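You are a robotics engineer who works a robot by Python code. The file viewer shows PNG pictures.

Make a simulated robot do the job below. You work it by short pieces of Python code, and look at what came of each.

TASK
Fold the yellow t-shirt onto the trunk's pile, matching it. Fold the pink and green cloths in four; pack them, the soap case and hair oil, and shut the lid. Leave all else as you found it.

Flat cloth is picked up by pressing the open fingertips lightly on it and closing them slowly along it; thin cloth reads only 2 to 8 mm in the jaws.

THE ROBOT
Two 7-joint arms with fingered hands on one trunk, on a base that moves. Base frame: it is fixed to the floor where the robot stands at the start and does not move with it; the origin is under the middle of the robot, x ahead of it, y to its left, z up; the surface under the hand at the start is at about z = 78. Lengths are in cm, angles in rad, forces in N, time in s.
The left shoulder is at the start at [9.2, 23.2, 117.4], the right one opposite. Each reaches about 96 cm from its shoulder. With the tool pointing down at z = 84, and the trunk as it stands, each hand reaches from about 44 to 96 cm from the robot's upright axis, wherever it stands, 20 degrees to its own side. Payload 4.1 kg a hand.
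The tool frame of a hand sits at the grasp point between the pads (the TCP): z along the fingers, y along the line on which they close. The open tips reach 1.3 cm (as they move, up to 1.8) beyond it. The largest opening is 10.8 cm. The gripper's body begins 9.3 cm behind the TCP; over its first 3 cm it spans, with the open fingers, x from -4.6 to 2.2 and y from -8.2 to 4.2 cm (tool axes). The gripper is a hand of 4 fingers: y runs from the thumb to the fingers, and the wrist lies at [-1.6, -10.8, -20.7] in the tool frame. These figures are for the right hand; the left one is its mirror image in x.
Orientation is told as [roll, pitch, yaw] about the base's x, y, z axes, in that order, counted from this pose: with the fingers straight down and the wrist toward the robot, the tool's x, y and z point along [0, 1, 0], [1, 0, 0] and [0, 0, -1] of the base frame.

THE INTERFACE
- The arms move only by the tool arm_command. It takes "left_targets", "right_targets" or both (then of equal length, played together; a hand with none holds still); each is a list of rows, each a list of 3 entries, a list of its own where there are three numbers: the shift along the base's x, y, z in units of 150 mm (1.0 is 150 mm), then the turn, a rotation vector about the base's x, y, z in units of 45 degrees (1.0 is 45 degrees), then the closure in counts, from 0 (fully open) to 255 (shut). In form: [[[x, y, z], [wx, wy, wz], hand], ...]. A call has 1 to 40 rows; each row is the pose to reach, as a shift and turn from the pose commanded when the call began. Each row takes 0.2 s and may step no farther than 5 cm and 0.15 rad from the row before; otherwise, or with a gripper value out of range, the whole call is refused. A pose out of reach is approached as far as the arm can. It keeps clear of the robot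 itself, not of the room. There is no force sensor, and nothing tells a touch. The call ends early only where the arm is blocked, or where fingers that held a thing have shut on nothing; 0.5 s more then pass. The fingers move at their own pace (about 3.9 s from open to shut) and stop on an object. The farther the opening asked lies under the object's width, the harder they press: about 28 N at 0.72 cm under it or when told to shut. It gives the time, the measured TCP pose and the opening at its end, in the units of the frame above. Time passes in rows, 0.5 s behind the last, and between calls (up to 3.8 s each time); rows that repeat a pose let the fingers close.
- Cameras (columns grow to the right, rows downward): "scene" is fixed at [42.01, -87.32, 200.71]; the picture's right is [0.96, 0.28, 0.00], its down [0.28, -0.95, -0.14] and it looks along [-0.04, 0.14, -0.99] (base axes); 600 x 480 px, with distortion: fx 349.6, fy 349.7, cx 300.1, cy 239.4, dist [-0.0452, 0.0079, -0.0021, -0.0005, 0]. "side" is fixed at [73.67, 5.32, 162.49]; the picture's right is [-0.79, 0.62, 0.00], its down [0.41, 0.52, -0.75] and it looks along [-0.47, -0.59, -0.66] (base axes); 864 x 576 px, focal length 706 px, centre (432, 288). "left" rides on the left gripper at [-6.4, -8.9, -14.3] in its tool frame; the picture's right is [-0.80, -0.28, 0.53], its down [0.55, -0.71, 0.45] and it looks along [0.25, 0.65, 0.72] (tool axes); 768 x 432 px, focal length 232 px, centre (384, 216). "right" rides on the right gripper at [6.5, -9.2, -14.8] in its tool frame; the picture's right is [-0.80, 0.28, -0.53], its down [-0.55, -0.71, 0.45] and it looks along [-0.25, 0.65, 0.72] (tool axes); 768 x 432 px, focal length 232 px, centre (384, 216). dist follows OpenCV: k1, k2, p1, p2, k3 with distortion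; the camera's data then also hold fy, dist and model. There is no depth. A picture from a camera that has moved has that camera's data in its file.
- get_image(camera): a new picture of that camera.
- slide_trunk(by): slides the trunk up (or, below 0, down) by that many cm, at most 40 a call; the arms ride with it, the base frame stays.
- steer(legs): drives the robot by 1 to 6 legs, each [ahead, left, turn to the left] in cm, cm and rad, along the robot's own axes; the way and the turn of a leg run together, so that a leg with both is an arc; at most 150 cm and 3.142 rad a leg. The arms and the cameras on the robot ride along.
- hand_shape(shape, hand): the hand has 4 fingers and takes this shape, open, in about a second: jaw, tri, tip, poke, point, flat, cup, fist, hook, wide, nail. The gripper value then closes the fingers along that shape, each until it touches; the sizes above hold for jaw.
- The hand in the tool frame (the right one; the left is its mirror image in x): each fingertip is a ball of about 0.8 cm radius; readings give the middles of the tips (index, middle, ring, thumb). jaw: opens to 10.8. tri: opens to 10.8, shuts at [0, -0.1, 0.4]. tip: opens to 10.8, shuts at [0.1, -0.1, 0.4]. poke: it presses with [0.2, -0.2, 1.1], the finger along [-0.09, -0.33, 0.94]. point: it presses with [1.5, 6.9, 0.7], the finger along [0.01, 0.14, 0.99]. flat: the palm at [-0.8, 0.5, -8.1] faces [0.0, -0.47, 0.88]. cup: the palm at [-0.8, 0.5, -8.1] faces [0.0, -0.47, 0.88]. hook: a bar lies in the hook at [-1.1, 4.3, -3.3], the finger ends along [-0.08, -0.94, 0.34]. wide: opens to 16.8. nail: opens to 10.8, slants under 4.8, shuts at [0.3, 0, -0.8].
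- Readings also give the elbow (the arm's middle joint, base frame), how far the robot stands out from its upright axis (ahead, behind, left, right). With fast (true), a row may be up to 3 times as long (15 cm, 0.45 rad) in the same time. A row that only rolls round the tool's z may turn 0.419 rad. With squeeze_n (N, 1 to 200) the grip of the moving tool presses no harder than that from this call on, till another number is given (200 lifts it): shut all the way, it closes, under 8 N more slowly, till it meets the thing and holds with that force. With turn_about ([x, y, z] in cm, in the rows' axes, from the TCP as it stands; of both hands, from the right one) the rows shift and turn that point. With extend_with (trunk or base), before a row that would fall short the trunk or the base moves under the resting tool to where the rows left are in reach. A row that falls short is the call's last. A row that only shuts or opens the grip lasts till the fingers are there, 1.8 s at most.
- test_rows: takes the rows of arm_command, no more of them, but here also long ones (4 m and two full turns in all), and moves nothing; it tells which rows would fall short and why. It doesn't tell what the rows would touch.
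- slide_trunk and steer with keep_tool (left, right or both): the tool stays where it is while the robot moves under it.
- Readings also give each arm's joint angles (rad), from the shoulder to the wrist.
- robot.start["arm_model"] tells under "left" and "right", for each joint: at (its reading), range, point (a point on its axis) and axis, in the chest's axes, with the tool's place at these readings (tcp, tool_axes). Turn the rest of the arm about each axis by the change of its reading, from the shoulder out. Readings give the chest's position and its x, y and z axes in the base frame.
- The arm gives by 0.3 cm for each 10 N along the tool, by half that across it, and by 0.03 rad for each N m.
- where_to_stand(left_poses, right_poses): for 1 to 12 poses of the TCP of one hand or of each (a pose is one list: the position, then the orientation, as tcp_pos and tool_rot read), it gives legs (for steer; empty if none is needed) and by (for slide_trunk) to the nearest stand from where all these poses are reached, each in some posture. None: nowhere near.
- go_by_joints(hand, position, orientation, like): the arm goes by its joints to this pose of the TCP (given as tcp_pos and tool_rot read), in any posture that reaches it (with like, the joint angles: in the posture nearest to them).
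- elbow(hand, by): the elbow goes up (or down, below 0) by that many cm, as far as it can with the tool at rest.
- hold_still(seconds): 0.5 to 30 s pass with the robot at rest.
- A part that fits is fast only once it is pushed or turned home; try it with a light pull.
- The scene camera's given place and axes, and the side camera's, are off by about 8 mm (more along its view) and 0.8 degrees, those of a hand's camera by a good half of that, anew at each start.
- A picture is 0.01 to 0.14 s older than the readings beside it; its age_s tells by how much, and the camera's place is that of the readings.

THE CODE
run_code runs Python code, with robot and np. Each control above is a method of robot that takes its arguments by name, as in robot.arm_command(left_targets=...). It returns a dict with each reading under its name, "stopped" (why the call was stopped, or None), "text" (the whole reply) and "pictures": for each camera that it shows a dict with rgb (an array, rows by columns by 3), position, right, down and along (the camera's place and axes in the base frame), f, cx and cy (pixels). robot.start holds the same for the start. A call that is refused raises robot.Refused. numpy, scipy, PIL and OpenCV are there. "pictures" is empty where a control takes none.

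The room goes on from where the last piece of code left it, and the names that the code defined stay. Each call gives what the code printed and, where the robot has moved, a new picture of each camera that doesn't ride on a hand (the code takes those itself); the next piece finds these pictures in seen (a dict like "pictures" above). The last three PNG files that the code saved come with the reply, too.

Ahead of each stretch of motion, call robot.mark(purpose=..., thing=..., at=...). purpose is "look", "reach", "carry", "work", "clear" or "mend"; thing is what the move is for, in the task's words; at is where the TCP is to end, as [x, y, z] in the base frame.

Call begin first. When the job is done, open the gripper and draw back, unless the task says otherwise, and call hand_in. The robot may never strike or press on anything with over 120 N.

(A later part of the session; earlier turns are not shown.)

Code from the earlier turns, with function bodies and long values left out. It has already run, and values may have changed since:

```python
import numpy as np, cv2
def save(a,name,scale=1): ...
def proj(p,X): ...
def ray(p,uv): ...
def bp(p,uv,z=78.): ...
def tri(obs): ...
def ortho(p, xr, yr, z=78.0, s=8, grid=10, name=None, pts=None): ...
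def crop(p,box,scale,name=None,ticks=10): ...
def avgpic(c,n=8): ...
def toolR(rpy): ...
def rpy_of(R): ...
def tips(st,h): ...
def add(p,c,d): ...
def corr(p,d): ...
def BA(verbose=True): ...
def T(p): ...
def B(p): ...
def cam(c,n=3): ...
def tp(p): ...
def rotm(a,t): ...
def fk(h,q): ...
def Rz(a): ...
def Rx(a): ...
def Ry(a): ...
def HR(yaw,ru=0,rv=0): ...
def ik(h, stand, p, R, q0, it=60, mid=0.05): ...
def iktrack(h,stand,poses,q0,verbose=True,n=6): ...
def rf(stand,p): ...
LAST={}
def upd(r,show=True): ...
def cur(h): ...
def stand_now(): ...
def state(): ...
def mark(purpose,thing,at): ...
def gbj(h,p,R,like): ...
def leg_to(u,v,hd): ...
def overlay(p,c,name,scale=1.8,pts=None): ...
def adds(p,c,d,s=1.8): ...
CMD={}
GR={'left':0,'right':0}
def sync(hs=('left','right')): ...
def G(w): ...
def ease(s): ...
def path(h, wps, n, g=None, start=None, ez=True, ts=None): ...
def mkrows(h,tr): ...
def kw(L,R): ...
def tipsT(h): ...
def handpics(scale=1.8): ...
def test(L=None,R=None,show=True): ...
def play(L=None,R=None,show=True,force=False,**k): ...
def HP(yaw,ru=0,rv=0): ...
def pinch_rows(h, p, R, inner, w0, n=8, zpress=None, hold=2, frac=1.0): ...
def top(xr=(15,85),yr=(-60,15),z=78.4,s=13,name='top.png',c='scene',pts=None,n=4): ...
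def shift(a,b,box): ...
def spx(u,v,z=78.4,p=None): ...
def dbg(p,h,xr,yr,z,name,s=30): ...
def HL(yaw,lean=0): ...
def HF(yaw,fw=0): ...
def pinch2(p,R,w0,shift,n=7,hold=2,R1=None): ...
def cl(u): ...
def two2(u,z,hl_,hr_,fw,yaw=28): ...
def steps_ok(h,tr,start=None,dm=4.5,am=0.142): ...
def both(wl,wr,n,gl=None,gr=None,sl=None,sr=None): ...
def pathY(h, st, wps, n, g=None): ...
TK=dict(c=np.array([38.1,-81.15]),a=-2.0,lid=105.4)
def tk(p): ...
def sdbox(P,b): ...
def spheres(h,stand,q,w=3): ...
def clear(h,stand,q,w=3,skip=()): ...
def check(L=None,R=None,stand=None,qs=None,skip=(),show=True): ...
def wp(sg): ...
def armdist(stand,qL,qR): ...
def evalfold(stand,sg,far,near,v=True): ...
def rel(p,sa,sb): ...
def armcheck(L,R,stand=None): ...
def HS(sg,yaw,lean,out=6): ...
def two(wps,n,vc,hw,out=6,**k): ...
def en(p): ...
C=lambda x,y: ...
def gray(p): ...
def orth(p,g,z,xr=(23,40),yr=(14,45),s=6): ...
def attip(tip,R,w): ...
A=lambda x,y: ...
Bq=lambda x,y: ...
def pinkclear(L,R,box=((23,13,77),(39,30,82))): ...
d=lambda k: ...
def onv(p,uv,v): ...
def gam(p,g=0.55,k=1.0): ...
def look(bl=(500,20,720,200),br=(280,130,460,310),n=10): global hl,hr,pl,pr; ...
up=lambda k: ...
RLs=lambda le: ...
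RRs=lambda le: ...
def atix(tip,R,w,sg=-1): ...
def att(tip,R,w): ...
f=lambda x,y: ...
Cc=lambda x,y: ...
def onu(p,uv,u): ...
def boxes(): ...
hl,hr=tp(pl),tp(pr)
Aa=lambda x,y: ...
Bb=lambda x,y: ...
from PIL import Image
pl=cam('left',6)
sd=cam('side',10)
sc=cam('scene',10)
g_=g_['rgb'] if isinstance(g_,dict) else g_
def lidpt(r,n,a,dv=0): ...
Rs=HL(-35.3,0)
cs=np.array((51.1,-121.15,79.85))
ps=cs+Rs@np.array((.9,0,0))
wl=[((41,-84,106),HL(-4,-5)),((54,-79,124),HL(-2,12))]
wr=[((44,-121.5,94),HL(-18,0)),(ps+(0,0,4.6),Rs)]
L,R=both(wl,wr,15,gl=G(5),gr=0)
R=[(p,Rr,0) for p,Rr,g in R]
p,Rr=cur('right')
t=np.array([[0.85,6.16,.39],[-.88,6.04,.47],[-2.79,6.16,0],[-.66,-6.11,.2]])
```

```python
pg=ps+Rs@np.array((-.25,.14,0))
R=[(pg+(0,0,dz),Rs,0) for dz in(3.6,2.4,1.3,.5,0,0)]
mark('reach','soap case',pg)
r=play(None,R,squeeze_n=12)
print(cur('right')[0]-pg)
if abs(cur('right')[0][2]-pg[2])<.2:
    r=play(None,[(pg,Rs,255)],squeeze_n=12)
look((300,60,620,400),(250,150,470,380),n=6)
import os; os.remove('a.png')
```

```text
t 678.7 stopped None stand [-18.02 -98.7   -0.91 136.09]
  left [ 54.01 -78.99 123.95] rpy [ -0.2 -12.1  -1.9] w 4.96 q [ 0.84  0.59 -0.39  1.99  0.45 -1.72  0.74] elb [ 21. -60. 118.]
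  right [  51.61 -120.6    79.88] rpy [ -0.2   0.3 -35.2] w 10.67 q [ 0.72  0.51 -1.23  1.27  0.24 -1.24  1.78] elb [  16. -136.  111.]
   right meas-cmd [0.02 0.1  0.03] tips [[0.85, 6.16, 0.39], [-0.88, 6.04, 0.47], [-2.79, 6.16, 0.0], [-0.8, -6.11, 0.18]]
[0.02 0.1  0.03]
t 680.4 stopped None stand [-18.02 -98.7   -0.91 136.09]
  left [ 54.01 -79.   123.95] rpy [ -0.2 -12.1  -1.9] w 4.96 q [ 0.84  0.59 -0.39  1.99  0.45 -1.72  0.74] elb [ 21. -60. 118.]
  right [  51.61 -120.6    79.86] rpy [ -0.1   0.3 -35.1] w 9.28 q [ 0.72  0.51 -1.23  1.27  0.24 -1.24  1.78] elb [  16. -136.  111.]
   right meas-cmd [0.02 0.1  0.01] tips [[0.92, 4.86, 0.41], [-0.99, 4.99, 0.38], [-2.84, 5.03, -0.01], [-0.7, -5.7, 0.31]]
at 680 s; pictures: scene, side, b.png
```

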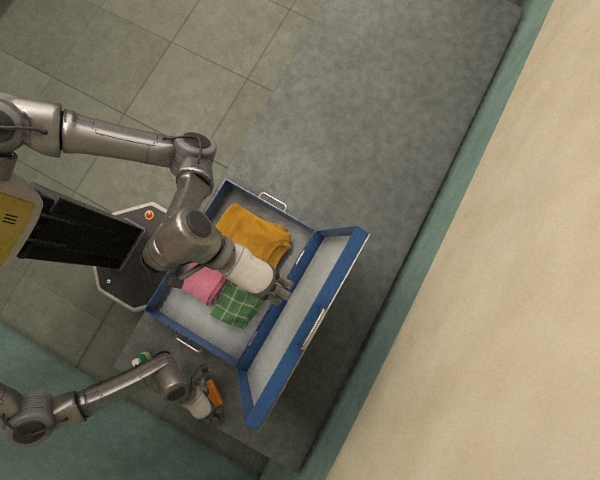

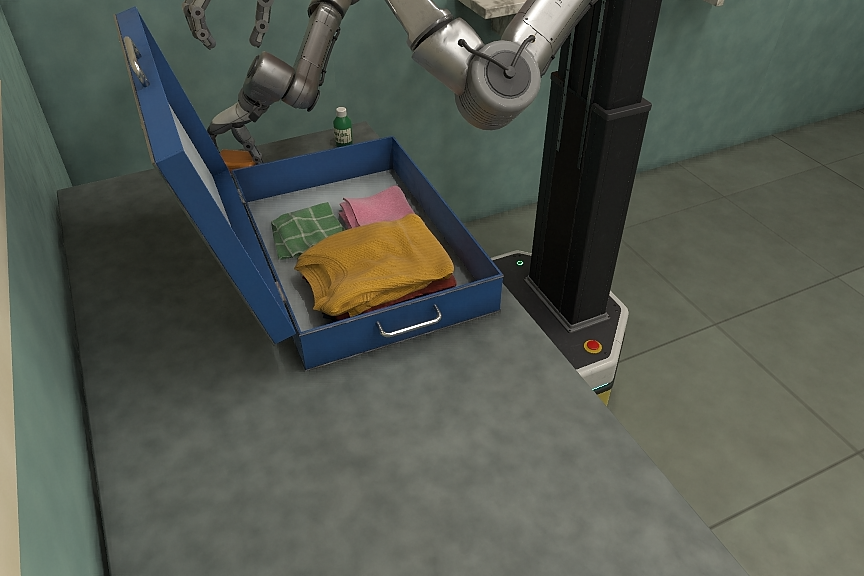

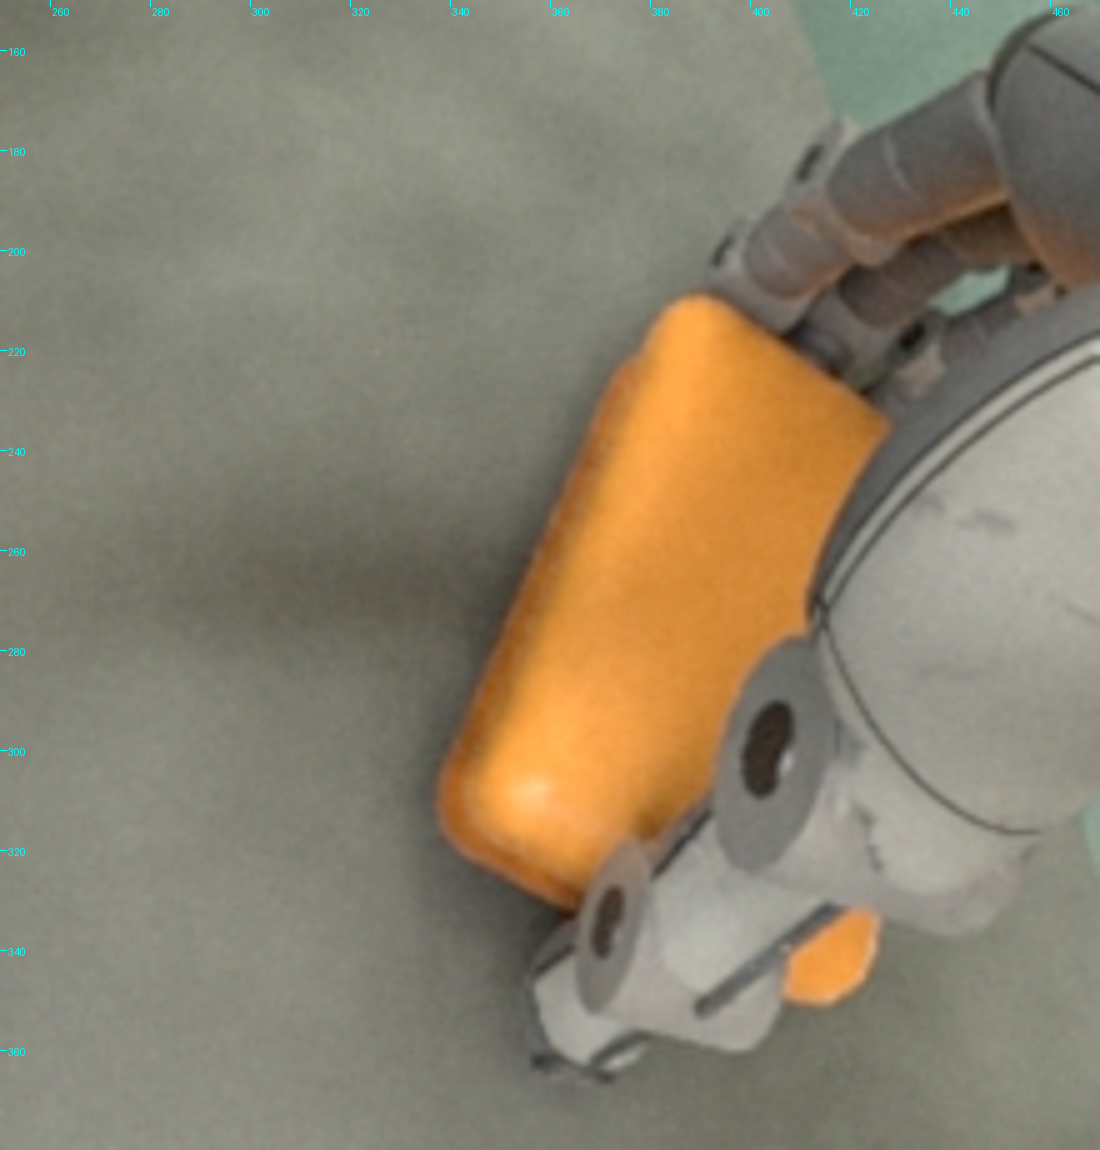

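```python
Rt=HL(-2,0); pt=np.array((32.3,-99.6,80.42))
wr=[(pg+(-.3,0,4),Rs),((48.5,-117.5,90),HL(-28,0)),((41,-107.5,92.5),HL(-14,0)),((33.5,-100.2,90.5),HL(-3,0)),(pt+(0,0,6.5),Rt),(pt+(0,0,2.6),Rt)]
_,R=both(None,wr,22,gr=255)
print(len(R)); check(None,R); armcheck(None,R)
mark('carry','soap case',pt)
r=play(None,R)
pr=cam('right',6); hr=tp(pr); sc=cam('scene',6); hc=tp(sc)
crop(gam(pr,.75,1.6),(200,100,520,430),3.6,'b.png',ticks=20)
p,Rr=cur('right')
print([ (Rr.T@(bp(hr,uv,p[2]+dz)-p)).round(2) for uv,dz in[((394,210),.85),((426,234),.85)]])
```

```text
22
 check right (2.0, 'finger', 'tright', 20) min|q6| 1.23 end q [ 0.66  0.41 -1.49  1.78  0.02 -1.43  1.69] elb [  14. -133.  108.] err 0.0
 arms (24.1, 'wrist', 'wrist', 13)
t 682.3 stopped stopped in row 8 (right hand): the held thing left the tool; the commanded pose is now the measured one stand [-18.02 -98.7   -0.91 136.13]
  left [ 53.99 -78.99 123.96] rpy [ -0.2 -12.1  -1.9] w 4.96 q [ 0.84  0.59 -0.39  1.99  0.45 -1.72  0.74] elb [ 21. -60. 118.]
  right [  48.06 -116.8    90.34] rpy [  0.1  -0.3 -27.2] w 7.73 q [ 0.76  0.64 -1.21  1.7   0.28 -1.47  1.72] elb [  17. -140.  115.]
   right meas-cmd [ 15.76 -17.2    7.32] tips [[0.91, 3.39, 0.44], [-1.0, 4.04, 0.35], [-2.71, 4.15, 0.07], [-0.61, -5.18, 0.23]]
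time: 682.3
left_tcp_pos: [34.99, -89.05, 123.96]
left_tool_rot: [-0.004, -0.211, -0.258]
left_width: 4.96
left_shape: jaw
left_fingertips: [[-0.81, 3.19, 0.55], [0.99, 3.35, 0.42], [2.77, 3.24, 0.08], [0.23, -3.29, 0.31]]
left_joint angles: [0.841, 0.59, -0.394, 1.988, 0.445, -1.721, 0.745]
left_elbow: [7.5, -63.0, 118.3]
right_tcp_pos: [20.77, -124.58, 90.34]
right_tool_rot: [0.002, -0.005, -0.7]
right_width: 7.73
right_shape: jaw
right_fingertips: [[0.91, 3.39, 0.44], [-1.0, 4.04, 0.35], [-2.
[array([ 1.26,  4.86, -0.82]), array([-2.47,  4.68, -0.83])]
at 683 s; pictures: scene, side, b.png
```

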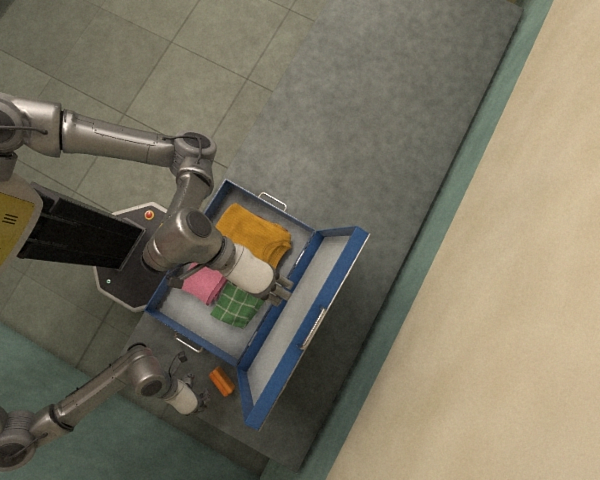

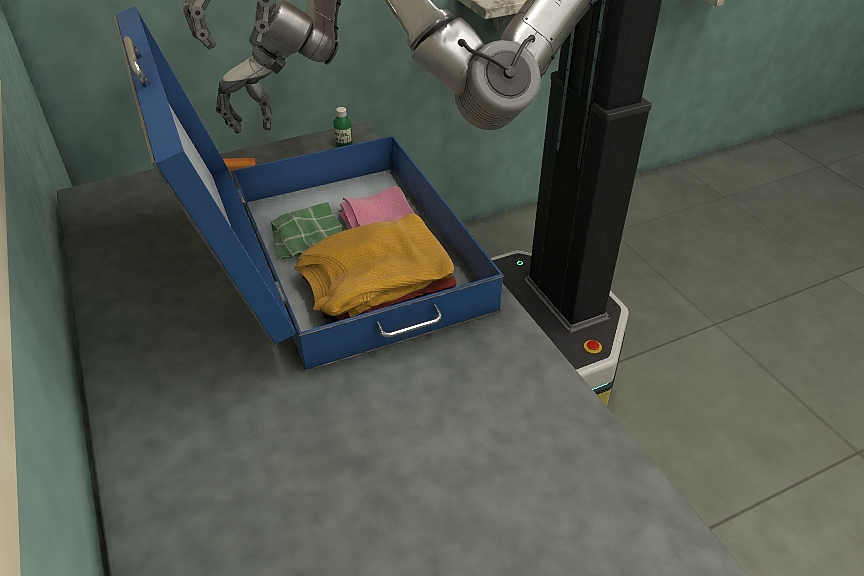

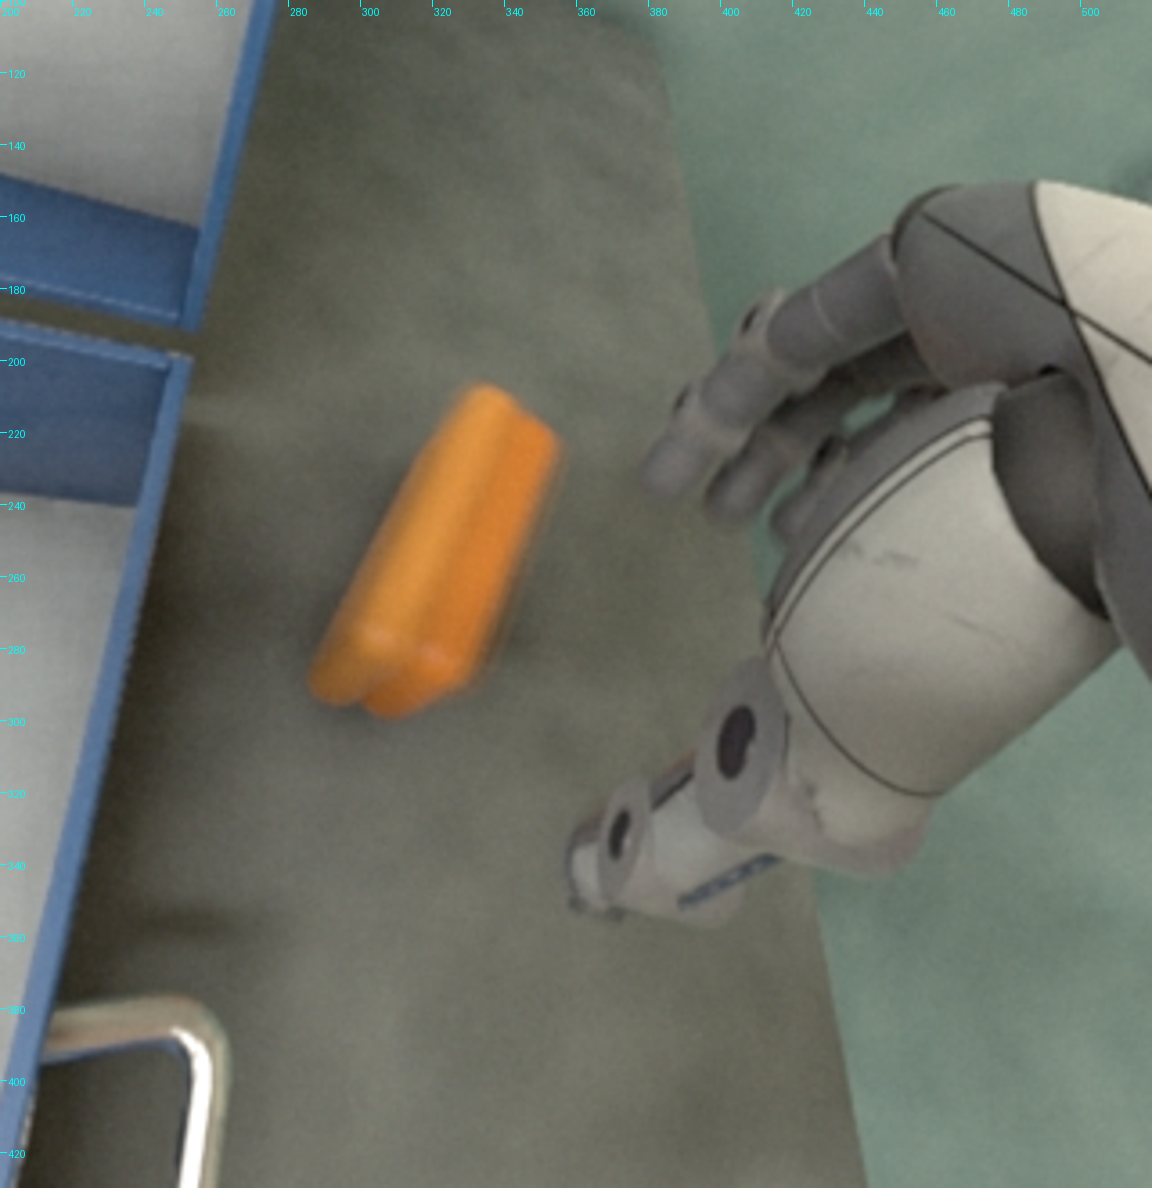

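```python
r=robot.get_image(camera='right'); upd(r); sync()
pr=cam('right',8); hr=tp(pr); sc=cam('scene',8); hc=tp(sc); sd=cam('side',6); hs=tp(sd)
crop(gam(pr,.75,1.6),(200,140,440,380),4.6,'a.png',ticks=20)
crop(gam(sc,.8,1.3),(165,335,265,425),11,'b.png',ticks=5)
crop(gam(sd,.8,1.4),(195,100,305,190),10,'c.png',ticks=10)
```

```text
t 682.3 stopped None stand [-18.02 -98.7   -0.91 136.13]
  left [ 53.99 -78.99 123.96] rpy [ -0.2 -12.1  -1.9] w 4.96 q [ 0.84  0.59 -0.39  1.99  0.45 -1.72  0.74] elb [ 21. -60. 118.]
  right [  48.06 -116.8    90.34] rpy [  0.1  -0.3 -27.2] w 7.73 q [ 0.76  0.64 -1.21  1.7   0.28 -1.47  1.72] elb [  17. -140.  115.]
at 685 s; pictures: a.png, b.png, c.png
```

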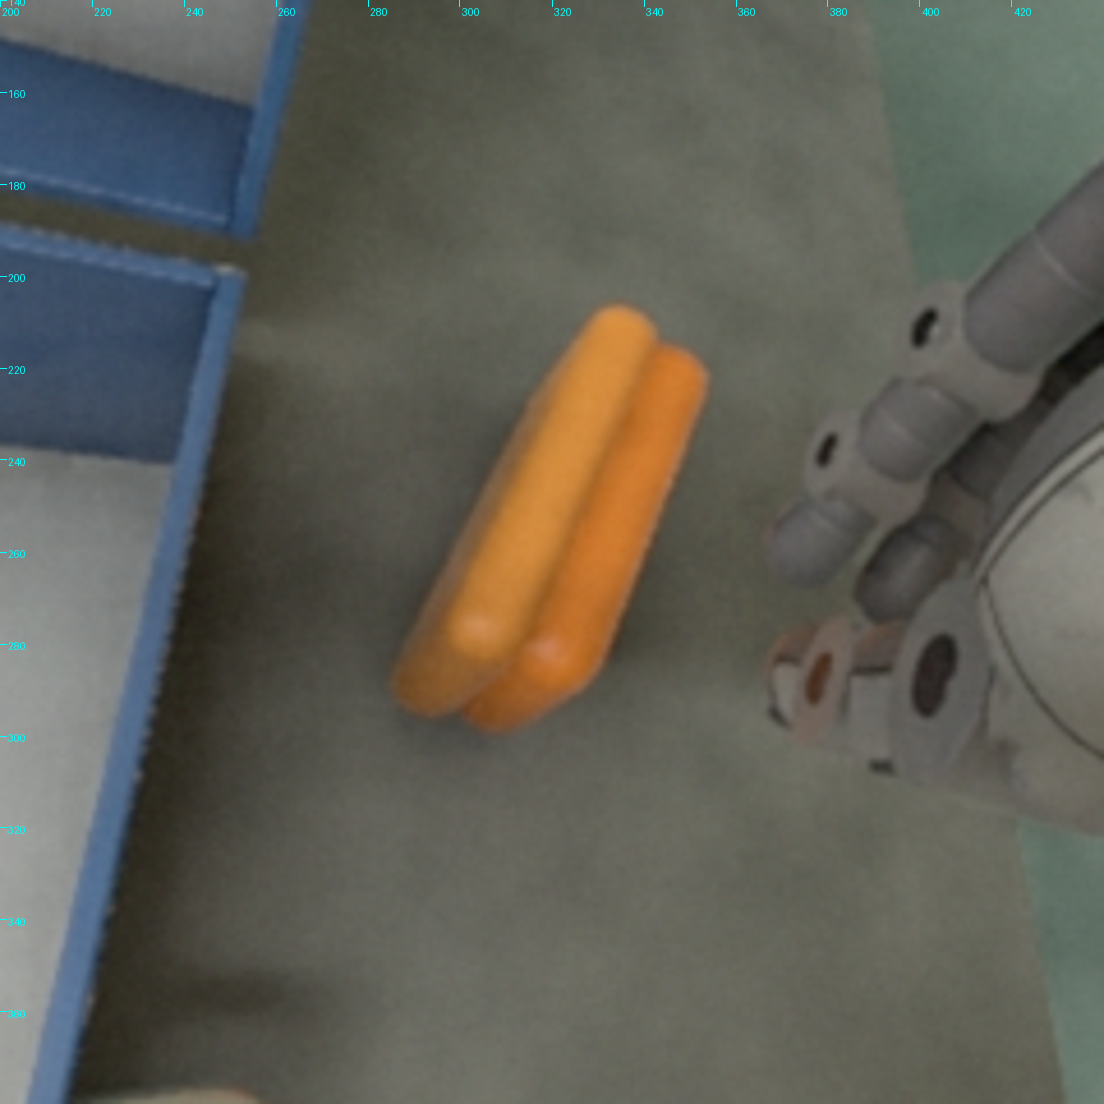

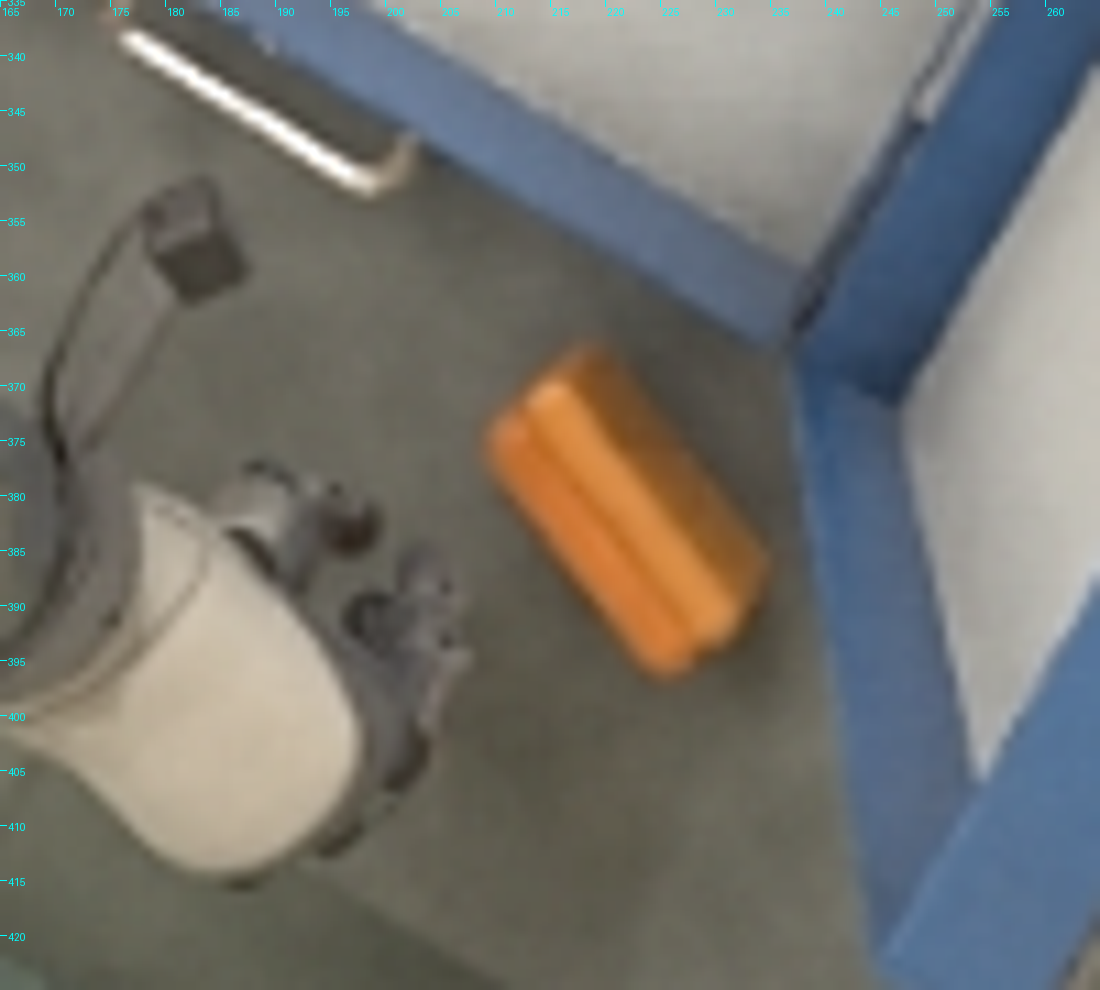

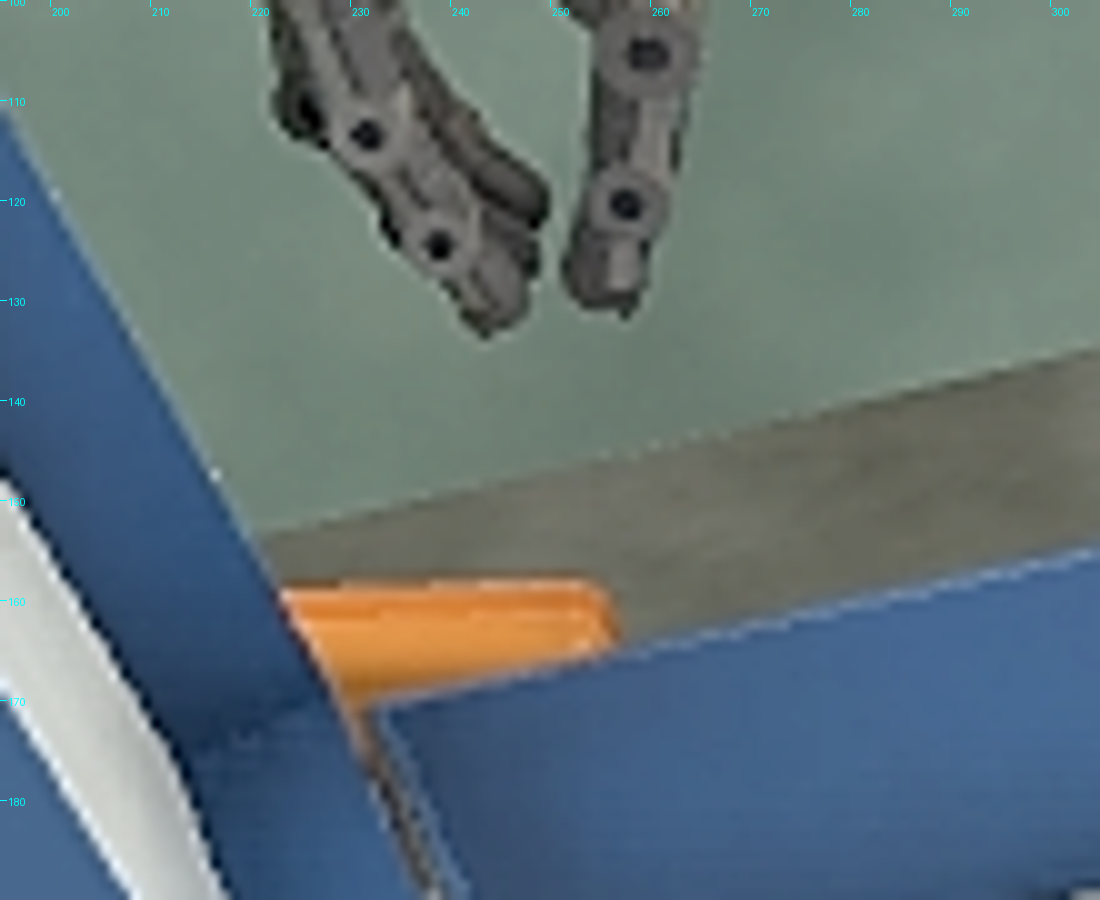

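```python
print(tri([(hr,(303,279)),(hc,(214.8,370.7))]),tri([(hr,(335,209)),(hc,(229.5,392.5))]))
print(tri([(hr,(319,284)),(hc,(211.3,374.8))]),tri([(hr,(349,219)),(hc,(225.5,395.3))]))
print('lid bottom edge',bp(hc,(218.5,366.5),78.5).round(1),bp(hc,(234.8,386.5),78.5).round(1))
print('right silhouette',bp(hr,(353,225),83.3).round(1),bp(hr,(332,283),83.3).round(1),'left',bp(hr,(328,211),83.3).round(1),bp(hr,(286,287),78.7).round(1))
r=robot.hold_still(seconds=0.5) if False else None
print(GR, CMD['right'][0] if isinstance(CMD['right'],(tuple,list)) else CMD['right'])
st=stand_now(); q0=LAST['right_joint angles']
o=iktrack('right',st,[((52,-117,90),HL(30,0)),((52,-117,83.5),HL(70,0)),((51,-120,80),HL(70,0)),((48,-116,92),HL(50,0)),((30,-100,92),HL(-2,0)),((28,-99.6,80.4),HL(-2,0))],q0)
print([clear('right',st,x[0],7.5) for x in o])
```

```text
(array([  48.97, -112.49,   82.98]), [0.07262178385549936, 0.07262178385553901]) (array([  56.61, -115.65,   83.91]), [0.13940780363421706, 0.1394078036341893])
(array([  48.59, -114.14,   82.8 ]), [0.010256632278260958, 0.010256632278260062]) (array([  55.88, -117.34,   83.49]), [0.01610153755174934, 0.01610153755173311])
lid bottom edge [  48.9 -112.    78.5] [  57.  -115.1   78.5]
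right silhouette [  55.3 -117.9   83.3] [  48.6 -115.2   83.3] left [  56.6 -114.9   83.3] [  49.3 -112.    78.7]
{'left': 136.94444444444446, 'right': 255} [  48.06 -116.8    90.34]
right [  52. -117.   90.] err 0.00 margin 0.98 q [ 0.96  0.81 -1.44  1.54  0.72 -0.59  0.79] elbow [  19. -144.  123.]
right [  52.  -117.    83.5] err 0.00 margin 0.92 q [ 1.03  0.63 -1.4   1.08  1.94 -0.64 -0.95] elbow [  22. -138.  122.]
right [  51. -120.   80.] err 0.00 margin 0.95 q [ 0.93  0.61 -1.28  0.98  1.91 -0.7  -1.08] elbow [  21. -138.  119.]
right [  48. -116.   92.] err 0.00 margin 0.84 q [ 1.03  0.9  -1.5   1.67  1.04 -0.49  0.32] elbow [  19. -146.  127.]
right [  30. -100.   92.] err 0.00 margin 0.32 q [ 0.6   0.42 -1.33  2.04  0.02 -1.69  1.53] elbow [  12. -134.  107.]
right [ 28.  -99.6  80.4] err 0.00 margin 0.57 q [ 0.48  0.37 -1.43  1.77 -0.14 -1.44  1.61] elbow [   8. -133.  104.]
[(4.5, 'finger', 'lid'), (2.6, 'finger', 'tright'), (5.7, 'finger', 'tright'), (5.4, 'finger', 'lid'), (7.5, 'thumb', 'front'), (-0.2, 'thumb', 'front')]
at 685 s; pictures: none, as the robot has not moved
```

```python
r=robot.get_image(camera='scene'); sync()
Rs=HL(67,0); c0=np.array((52.3,-115.1,0)); W=7.8
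def at(nc,z): return c0+Rs@np.array((.95,nc-(W/2+.8),0))+(0,0,z+.4)
wr=[((50,-116.6,90.3),HL(20,0)),(at(3.2,87.5),Rs),(at(3.2,83.2),Rs)]
_,R=both(None,wr,19,gr=G(W)); R=[(p,Rr,G(W)) for p,Rr,g in R]
R+=[(at(n_,z),Rs,G(W)) for n_,z in[(2.9,82.5),(2.3,82.45),(1.6,82.8),(.9,83.1),(.2,83.4),(-.5,83.7),(-.7,84.2)]]
print(len(R)); check(None,R); armcheck(None,R)
mark('mend','soap case',R[-1][0])
r=play(None,R)
pr=cam('right',6); hr=tp(pr); sc=cam('scene',6); hc=tp(sc)
crop(gam(pr,.75,1.6),(240,150,480,400),4.6,'b.png',ticks=20)
```

```text
31
 check right (1.7, 'finger', 'tright', 23) min|q6| 0.24 end q [ 1.04  0.77 -1.51  1.29  1.9  -0.51 -0.79] elb [  21. -142.  125.] err 0.0
 arms (30.5, 'cam', 'wrist', 0)
t 691.2 stopped None stand [-18.02 -98.7   -0.91 136.08]
  left [ 54.01 -79.05 123.96] rpy [ -0.2 -12.1  -1.9] w 4.96 q [ 0.84  0.59 -0.39  1.99  0.45 -1.72  0.74] elb [ 21. -60. 118.]
  right [  49.38 -119.77   84.57] rpy [ 0.   0.  67.1] w 7.58 q [ 1.07  0.81 -1.57  1.35  1.91 -0.46 -0.76] elb [  22. -143.  126.]
   right meas-cmd [ 0.07 -0.07 -0.03] tips [[0.86, 4.69, 0.47], [-0.96, 4.55, 0.39], [-2.67, 4.72, 0.07], [-0.46, -4.72, 0.27]]
at 691 s; pictures: scene, side, b.png
```

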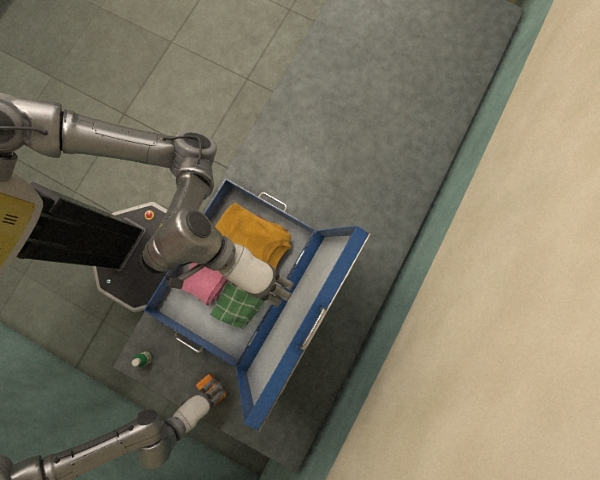

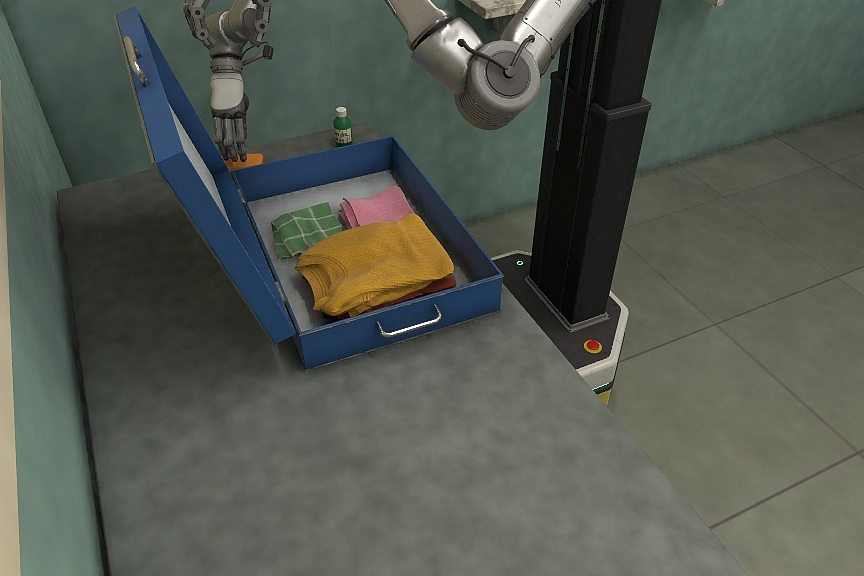

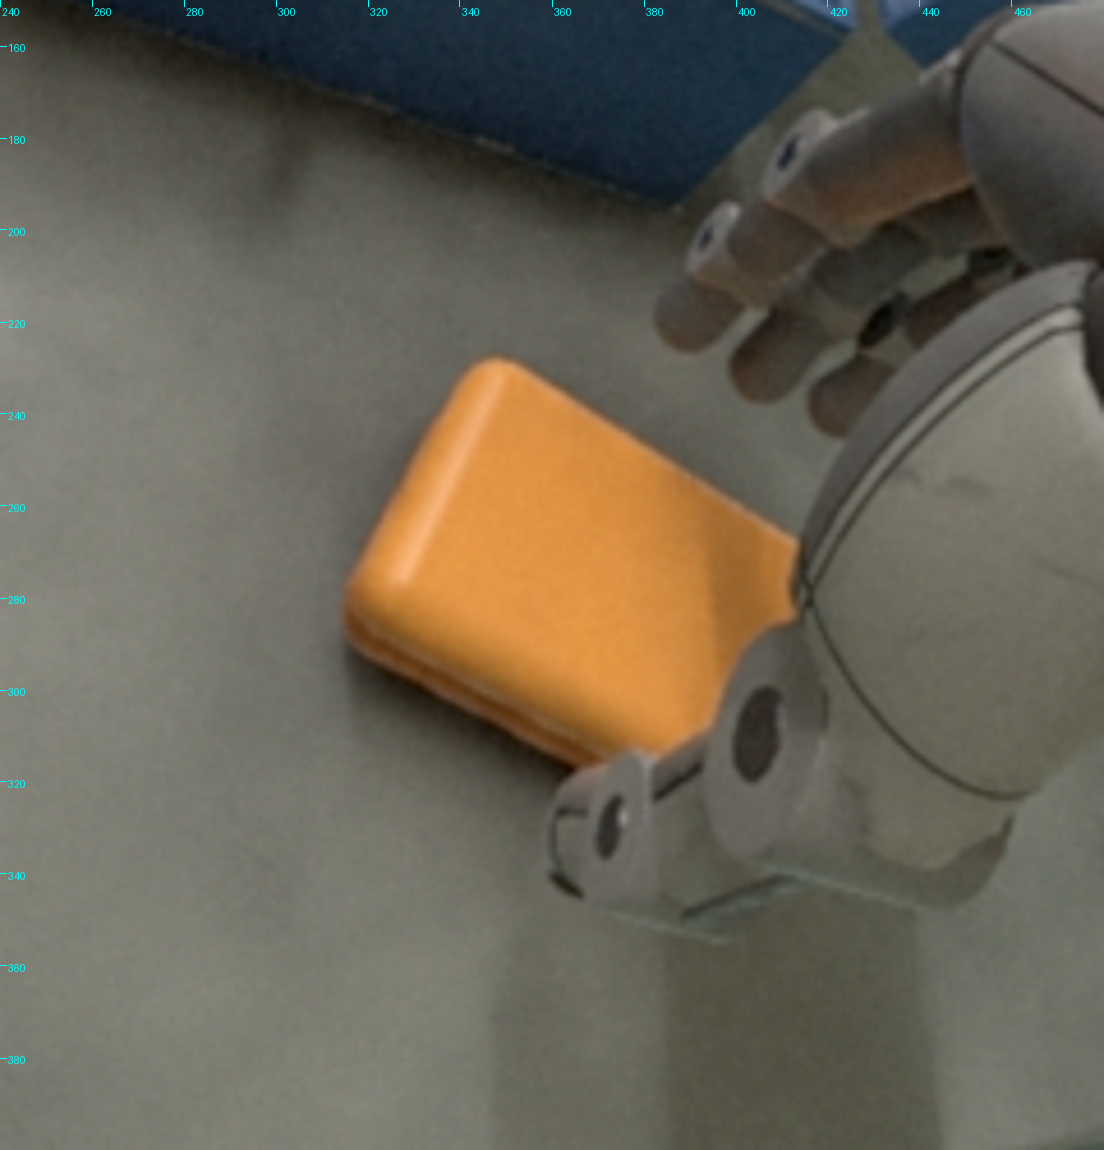

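```python
pr=cam('right',8); hr=tp(pr); p,Rr=cur('right')
for nm,uv,z in[('far edge a',(356,231),80.9),('far edge b',(410,266),80.9),('near bottom a',(319,294),78.2),('near bottom b',(362,317),78.2),('near lid a',(322,287),79.5),('near lid b',(368,313),79.5),('end a',(338,235),80.0),('end b',(317,274),80.0)]:
    print(nm,(Rr.T@(bp(hr,uv,z)-p)).round(2))
sc=cam('scene',8); hc=tp(sc)
ortho(hc,(42,60),(-128,-106),z=80.6,s=40,grid=2,name='a.png');
```

```text
far edge a [2.42 3.98 3.67]
far edge b [-4.42  3.92  3.67]
near bottom a [ 2.37 -2.03  6.37]
near bottom b [-2.29 -2.04  6.37]
near lid a [ 2.67 -1.84  5.07]
near lid b [-2.16 -1.92  5.07]
end a [3.65 3.09 4.57]
end b [ 3.65 -1.26  4.57]
at 691 s; pictures: a.png
```

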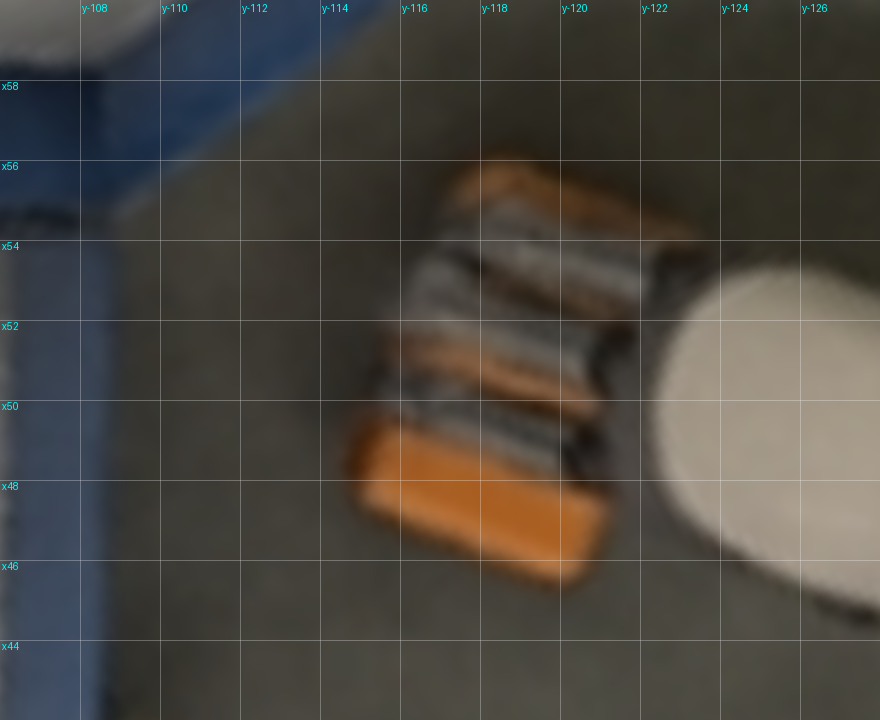

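```python
Rs=HL(67.3,0); pg=p+Rr@np.array((-.15,1.15,0)); pg[2]=79.5
R=[(p+(pg-p)*np.array((s,s,0))+(0,0,(pg[2]-p[2])*t),Rs,G(7.8)) for s,t in[(.5,.12),(.9,.32),(1,.55),(1,.78),(1,.94),(1,1)]]
mark('reach','soap case',pg); check(None,R)
r=play(None,R,show=False); print(cur('right')[0]-pg)
r=play(None,[(pg,Rs,255)],squeeze_n=18)
mark('carry','soap case',pg+(0,0,2.2))
r=play(None,[(pg+(0,0,dz),Rs,255) for dz in(.4,1.2,2.2)])
pr=cam('right',6); hr=tp(pr)
crop(gam(pr,.75,1.6),(280,150,480,380),5,'b.png',ticks=20)
```

```text
check right (4.4, 'finger', 'tright', 2) min|q6| 0.51 end q [ 0.97  0.64 -1.44  1.08  1.96 -0.55 -0.96] elb [  21. -139.  121.] err 0.0
[-0.01 -0.09 -0.02]
t 695.3 stopped None stand [-18.02 -98.7   -0.91 136.16]
  left [ 54.03 -79.04 123.95] rpy [ -0.2 -12.1  -1.9] w 4.96 q [ 0.84  0.59 -0.39  1.99  0.44 -1.72  0.74] elb [ 21. -60. 118.]
  right [  49.98 -118.86   79.5 ] rpy [ 0.1  0.  67.1] w 5.25 q [ 0.99  0.68 -1.49  1.15  1.95 -0.5  -0.92] elb [  22. -140.  121.]
   right meas-cmd [ 0.01 -0.1  -0.  ] tips [[0.84, 3.41, 0.46], [-1.03, 3.49, 0.45], [-2.75, 3.61, -0.02], [-0.28, -3.31, 0.34]]
t 696.4 stopped None stand [-18.02 -98.7   -0.91 136.02]
  left [ 54.03 -79.04 123.95] rpy [ -0.2 -12.1  -1.9] w 4.96 q [ 0.84  0.59 -0.39  1.99  0.45 -1.72  0.74] elb [ 21. -60. 118.]
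  right [  50.01 -118.88   81.69] rpy [ 0.   0.  67.1] w 5.12 q [ 1.04  0.73 -1.54  1.24  1.94 -0.47 -0.84] elb [  22. -141.  123.]
   right meas-cmd [ 0.04 -0.11 -0.01] tips [[0.84, 3.41, 0.46], [-0.98, 3.38, 0.42], [-2.75, 3.61, -0.02], [-0.28, -3.52, 0.28]]
at 696 s; pictures: scene, side, b.png
```

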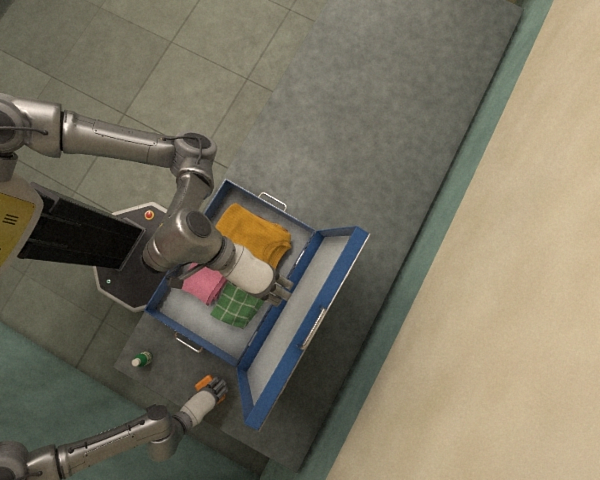

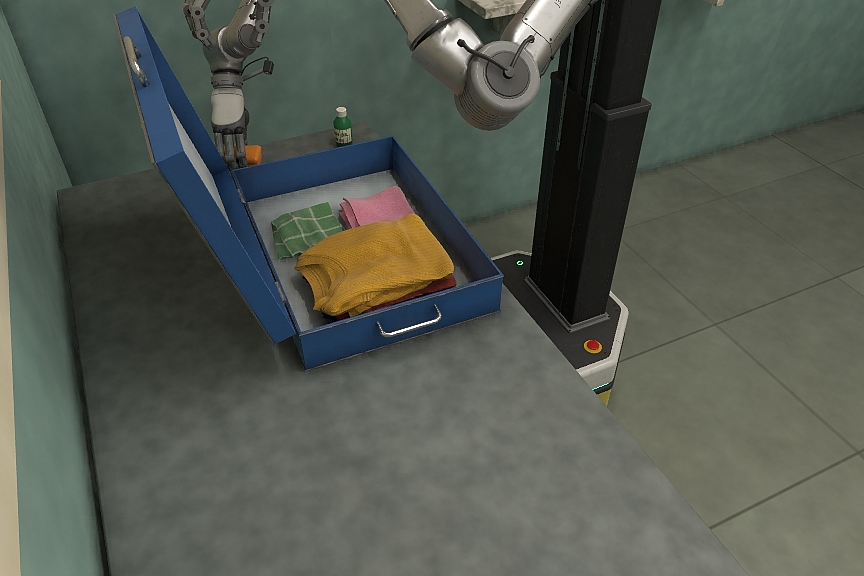

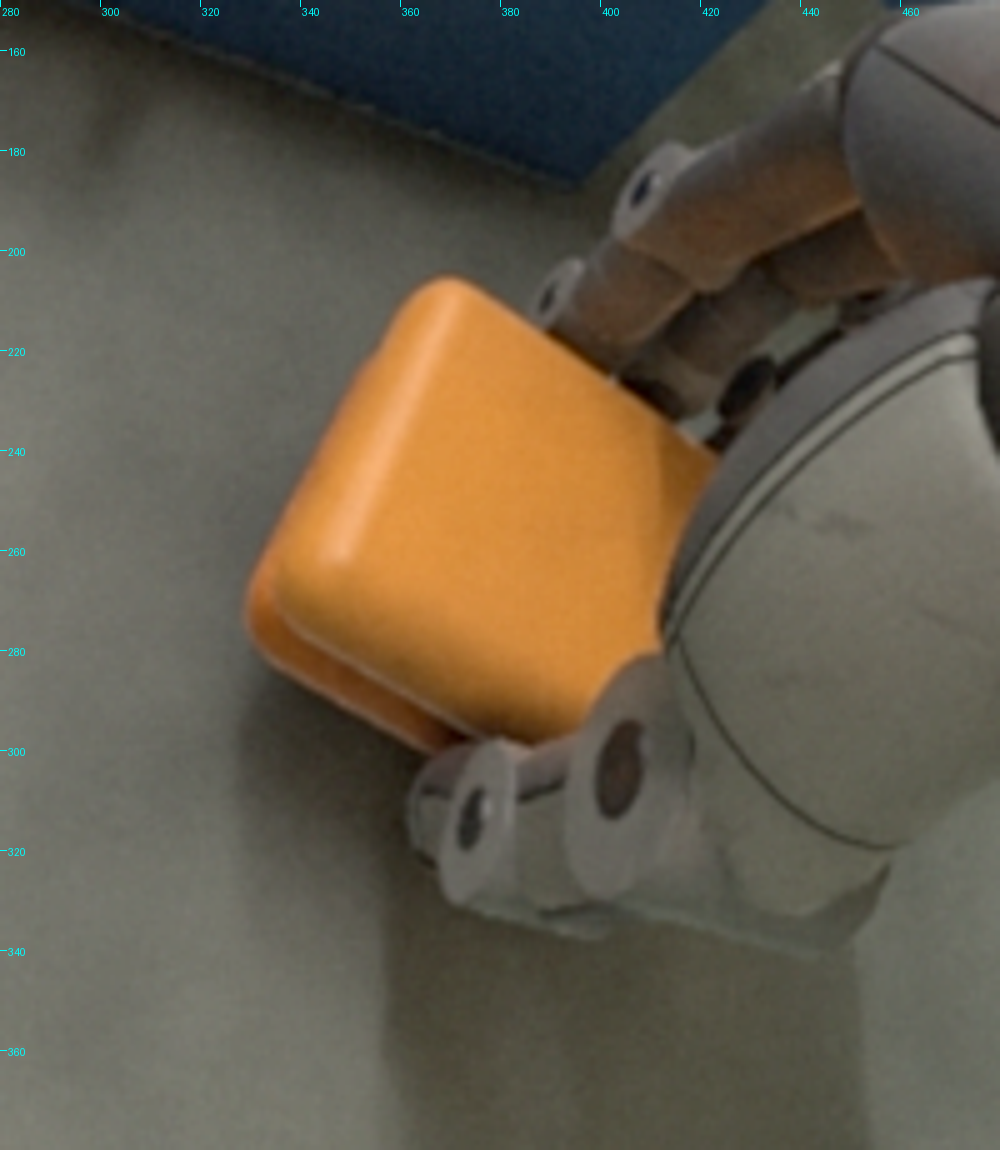

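```python
Rt=HL(-2,0); pt=np.array((29.6,-99.6,79.97))
wr=[(pg+(-.5,0,6),HL(64,0)),((47,-117,90),HL(52,0)),((39,-109,91.5),HL(25,0)),((31,-101,91),HL(2,0)),(pt+(0,0,8.5),Rt)]
_,R=both(None,wr,19,gr=255)
print(len(R)); check(None,R); armcheck(None,R)
mark('carry','soap case',pt)
r=play(None,R)
pr=cam('right',6); hr=tp(pr); sc=cam('scene',6); hc=tp(sc); sd=cam('side',6); hs=tp(sd)
crop(gam(pr,.75,1.6),(200,100,520,430),3.6,'a.png',ticks=20)
crop(gam(sd,.8,1.3),(300,100,440,240),8,'b.png',ticks=10)
crop(gam(sc,.8,1.3),(125,255,245,355),10,'c.png',ticks=5)
```

```text
19
 check right (4.7, 'finger', 'tright', 18) min|q6| 0.13 end q [ 0.63  0.43 -1.43  1.97  0.02 -1.61  1.63] elb [  13. -134.  108.] err 0.0
 arms (24.9, 'elbow', 'cam', 18)
t 701.5 stopped None stand [-18.02 -98.7   -0.91 136.17]
  left [ 54.02 -78.96 123.94] rpy [ -0.2 -12.1  -1.9] w 4.96 q [ 0.84  0.59 -0.39  1.99  0.44 -1.72  0.74] elb [ 21. -60. 118.]
  right [ 29.66 -99.7   88.52] rpy [-0.1  0.  -2.1] w 5.12 q [ 0.62  0.44 -1.43  2.    0.   -1.63  1.63] elb [  13. -134.  108.]
   right meas-cmd [ 0.06 -0.1   0.05] tips [[0.84, 3.41, 0.46], [-0.98, 3.38, 0.42], [-2.66, 3.64, 0.02], [-0.28, -3.52, 0.28]]
at 701 s; pictures: scene, side, a.png, b.png, c.png
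```

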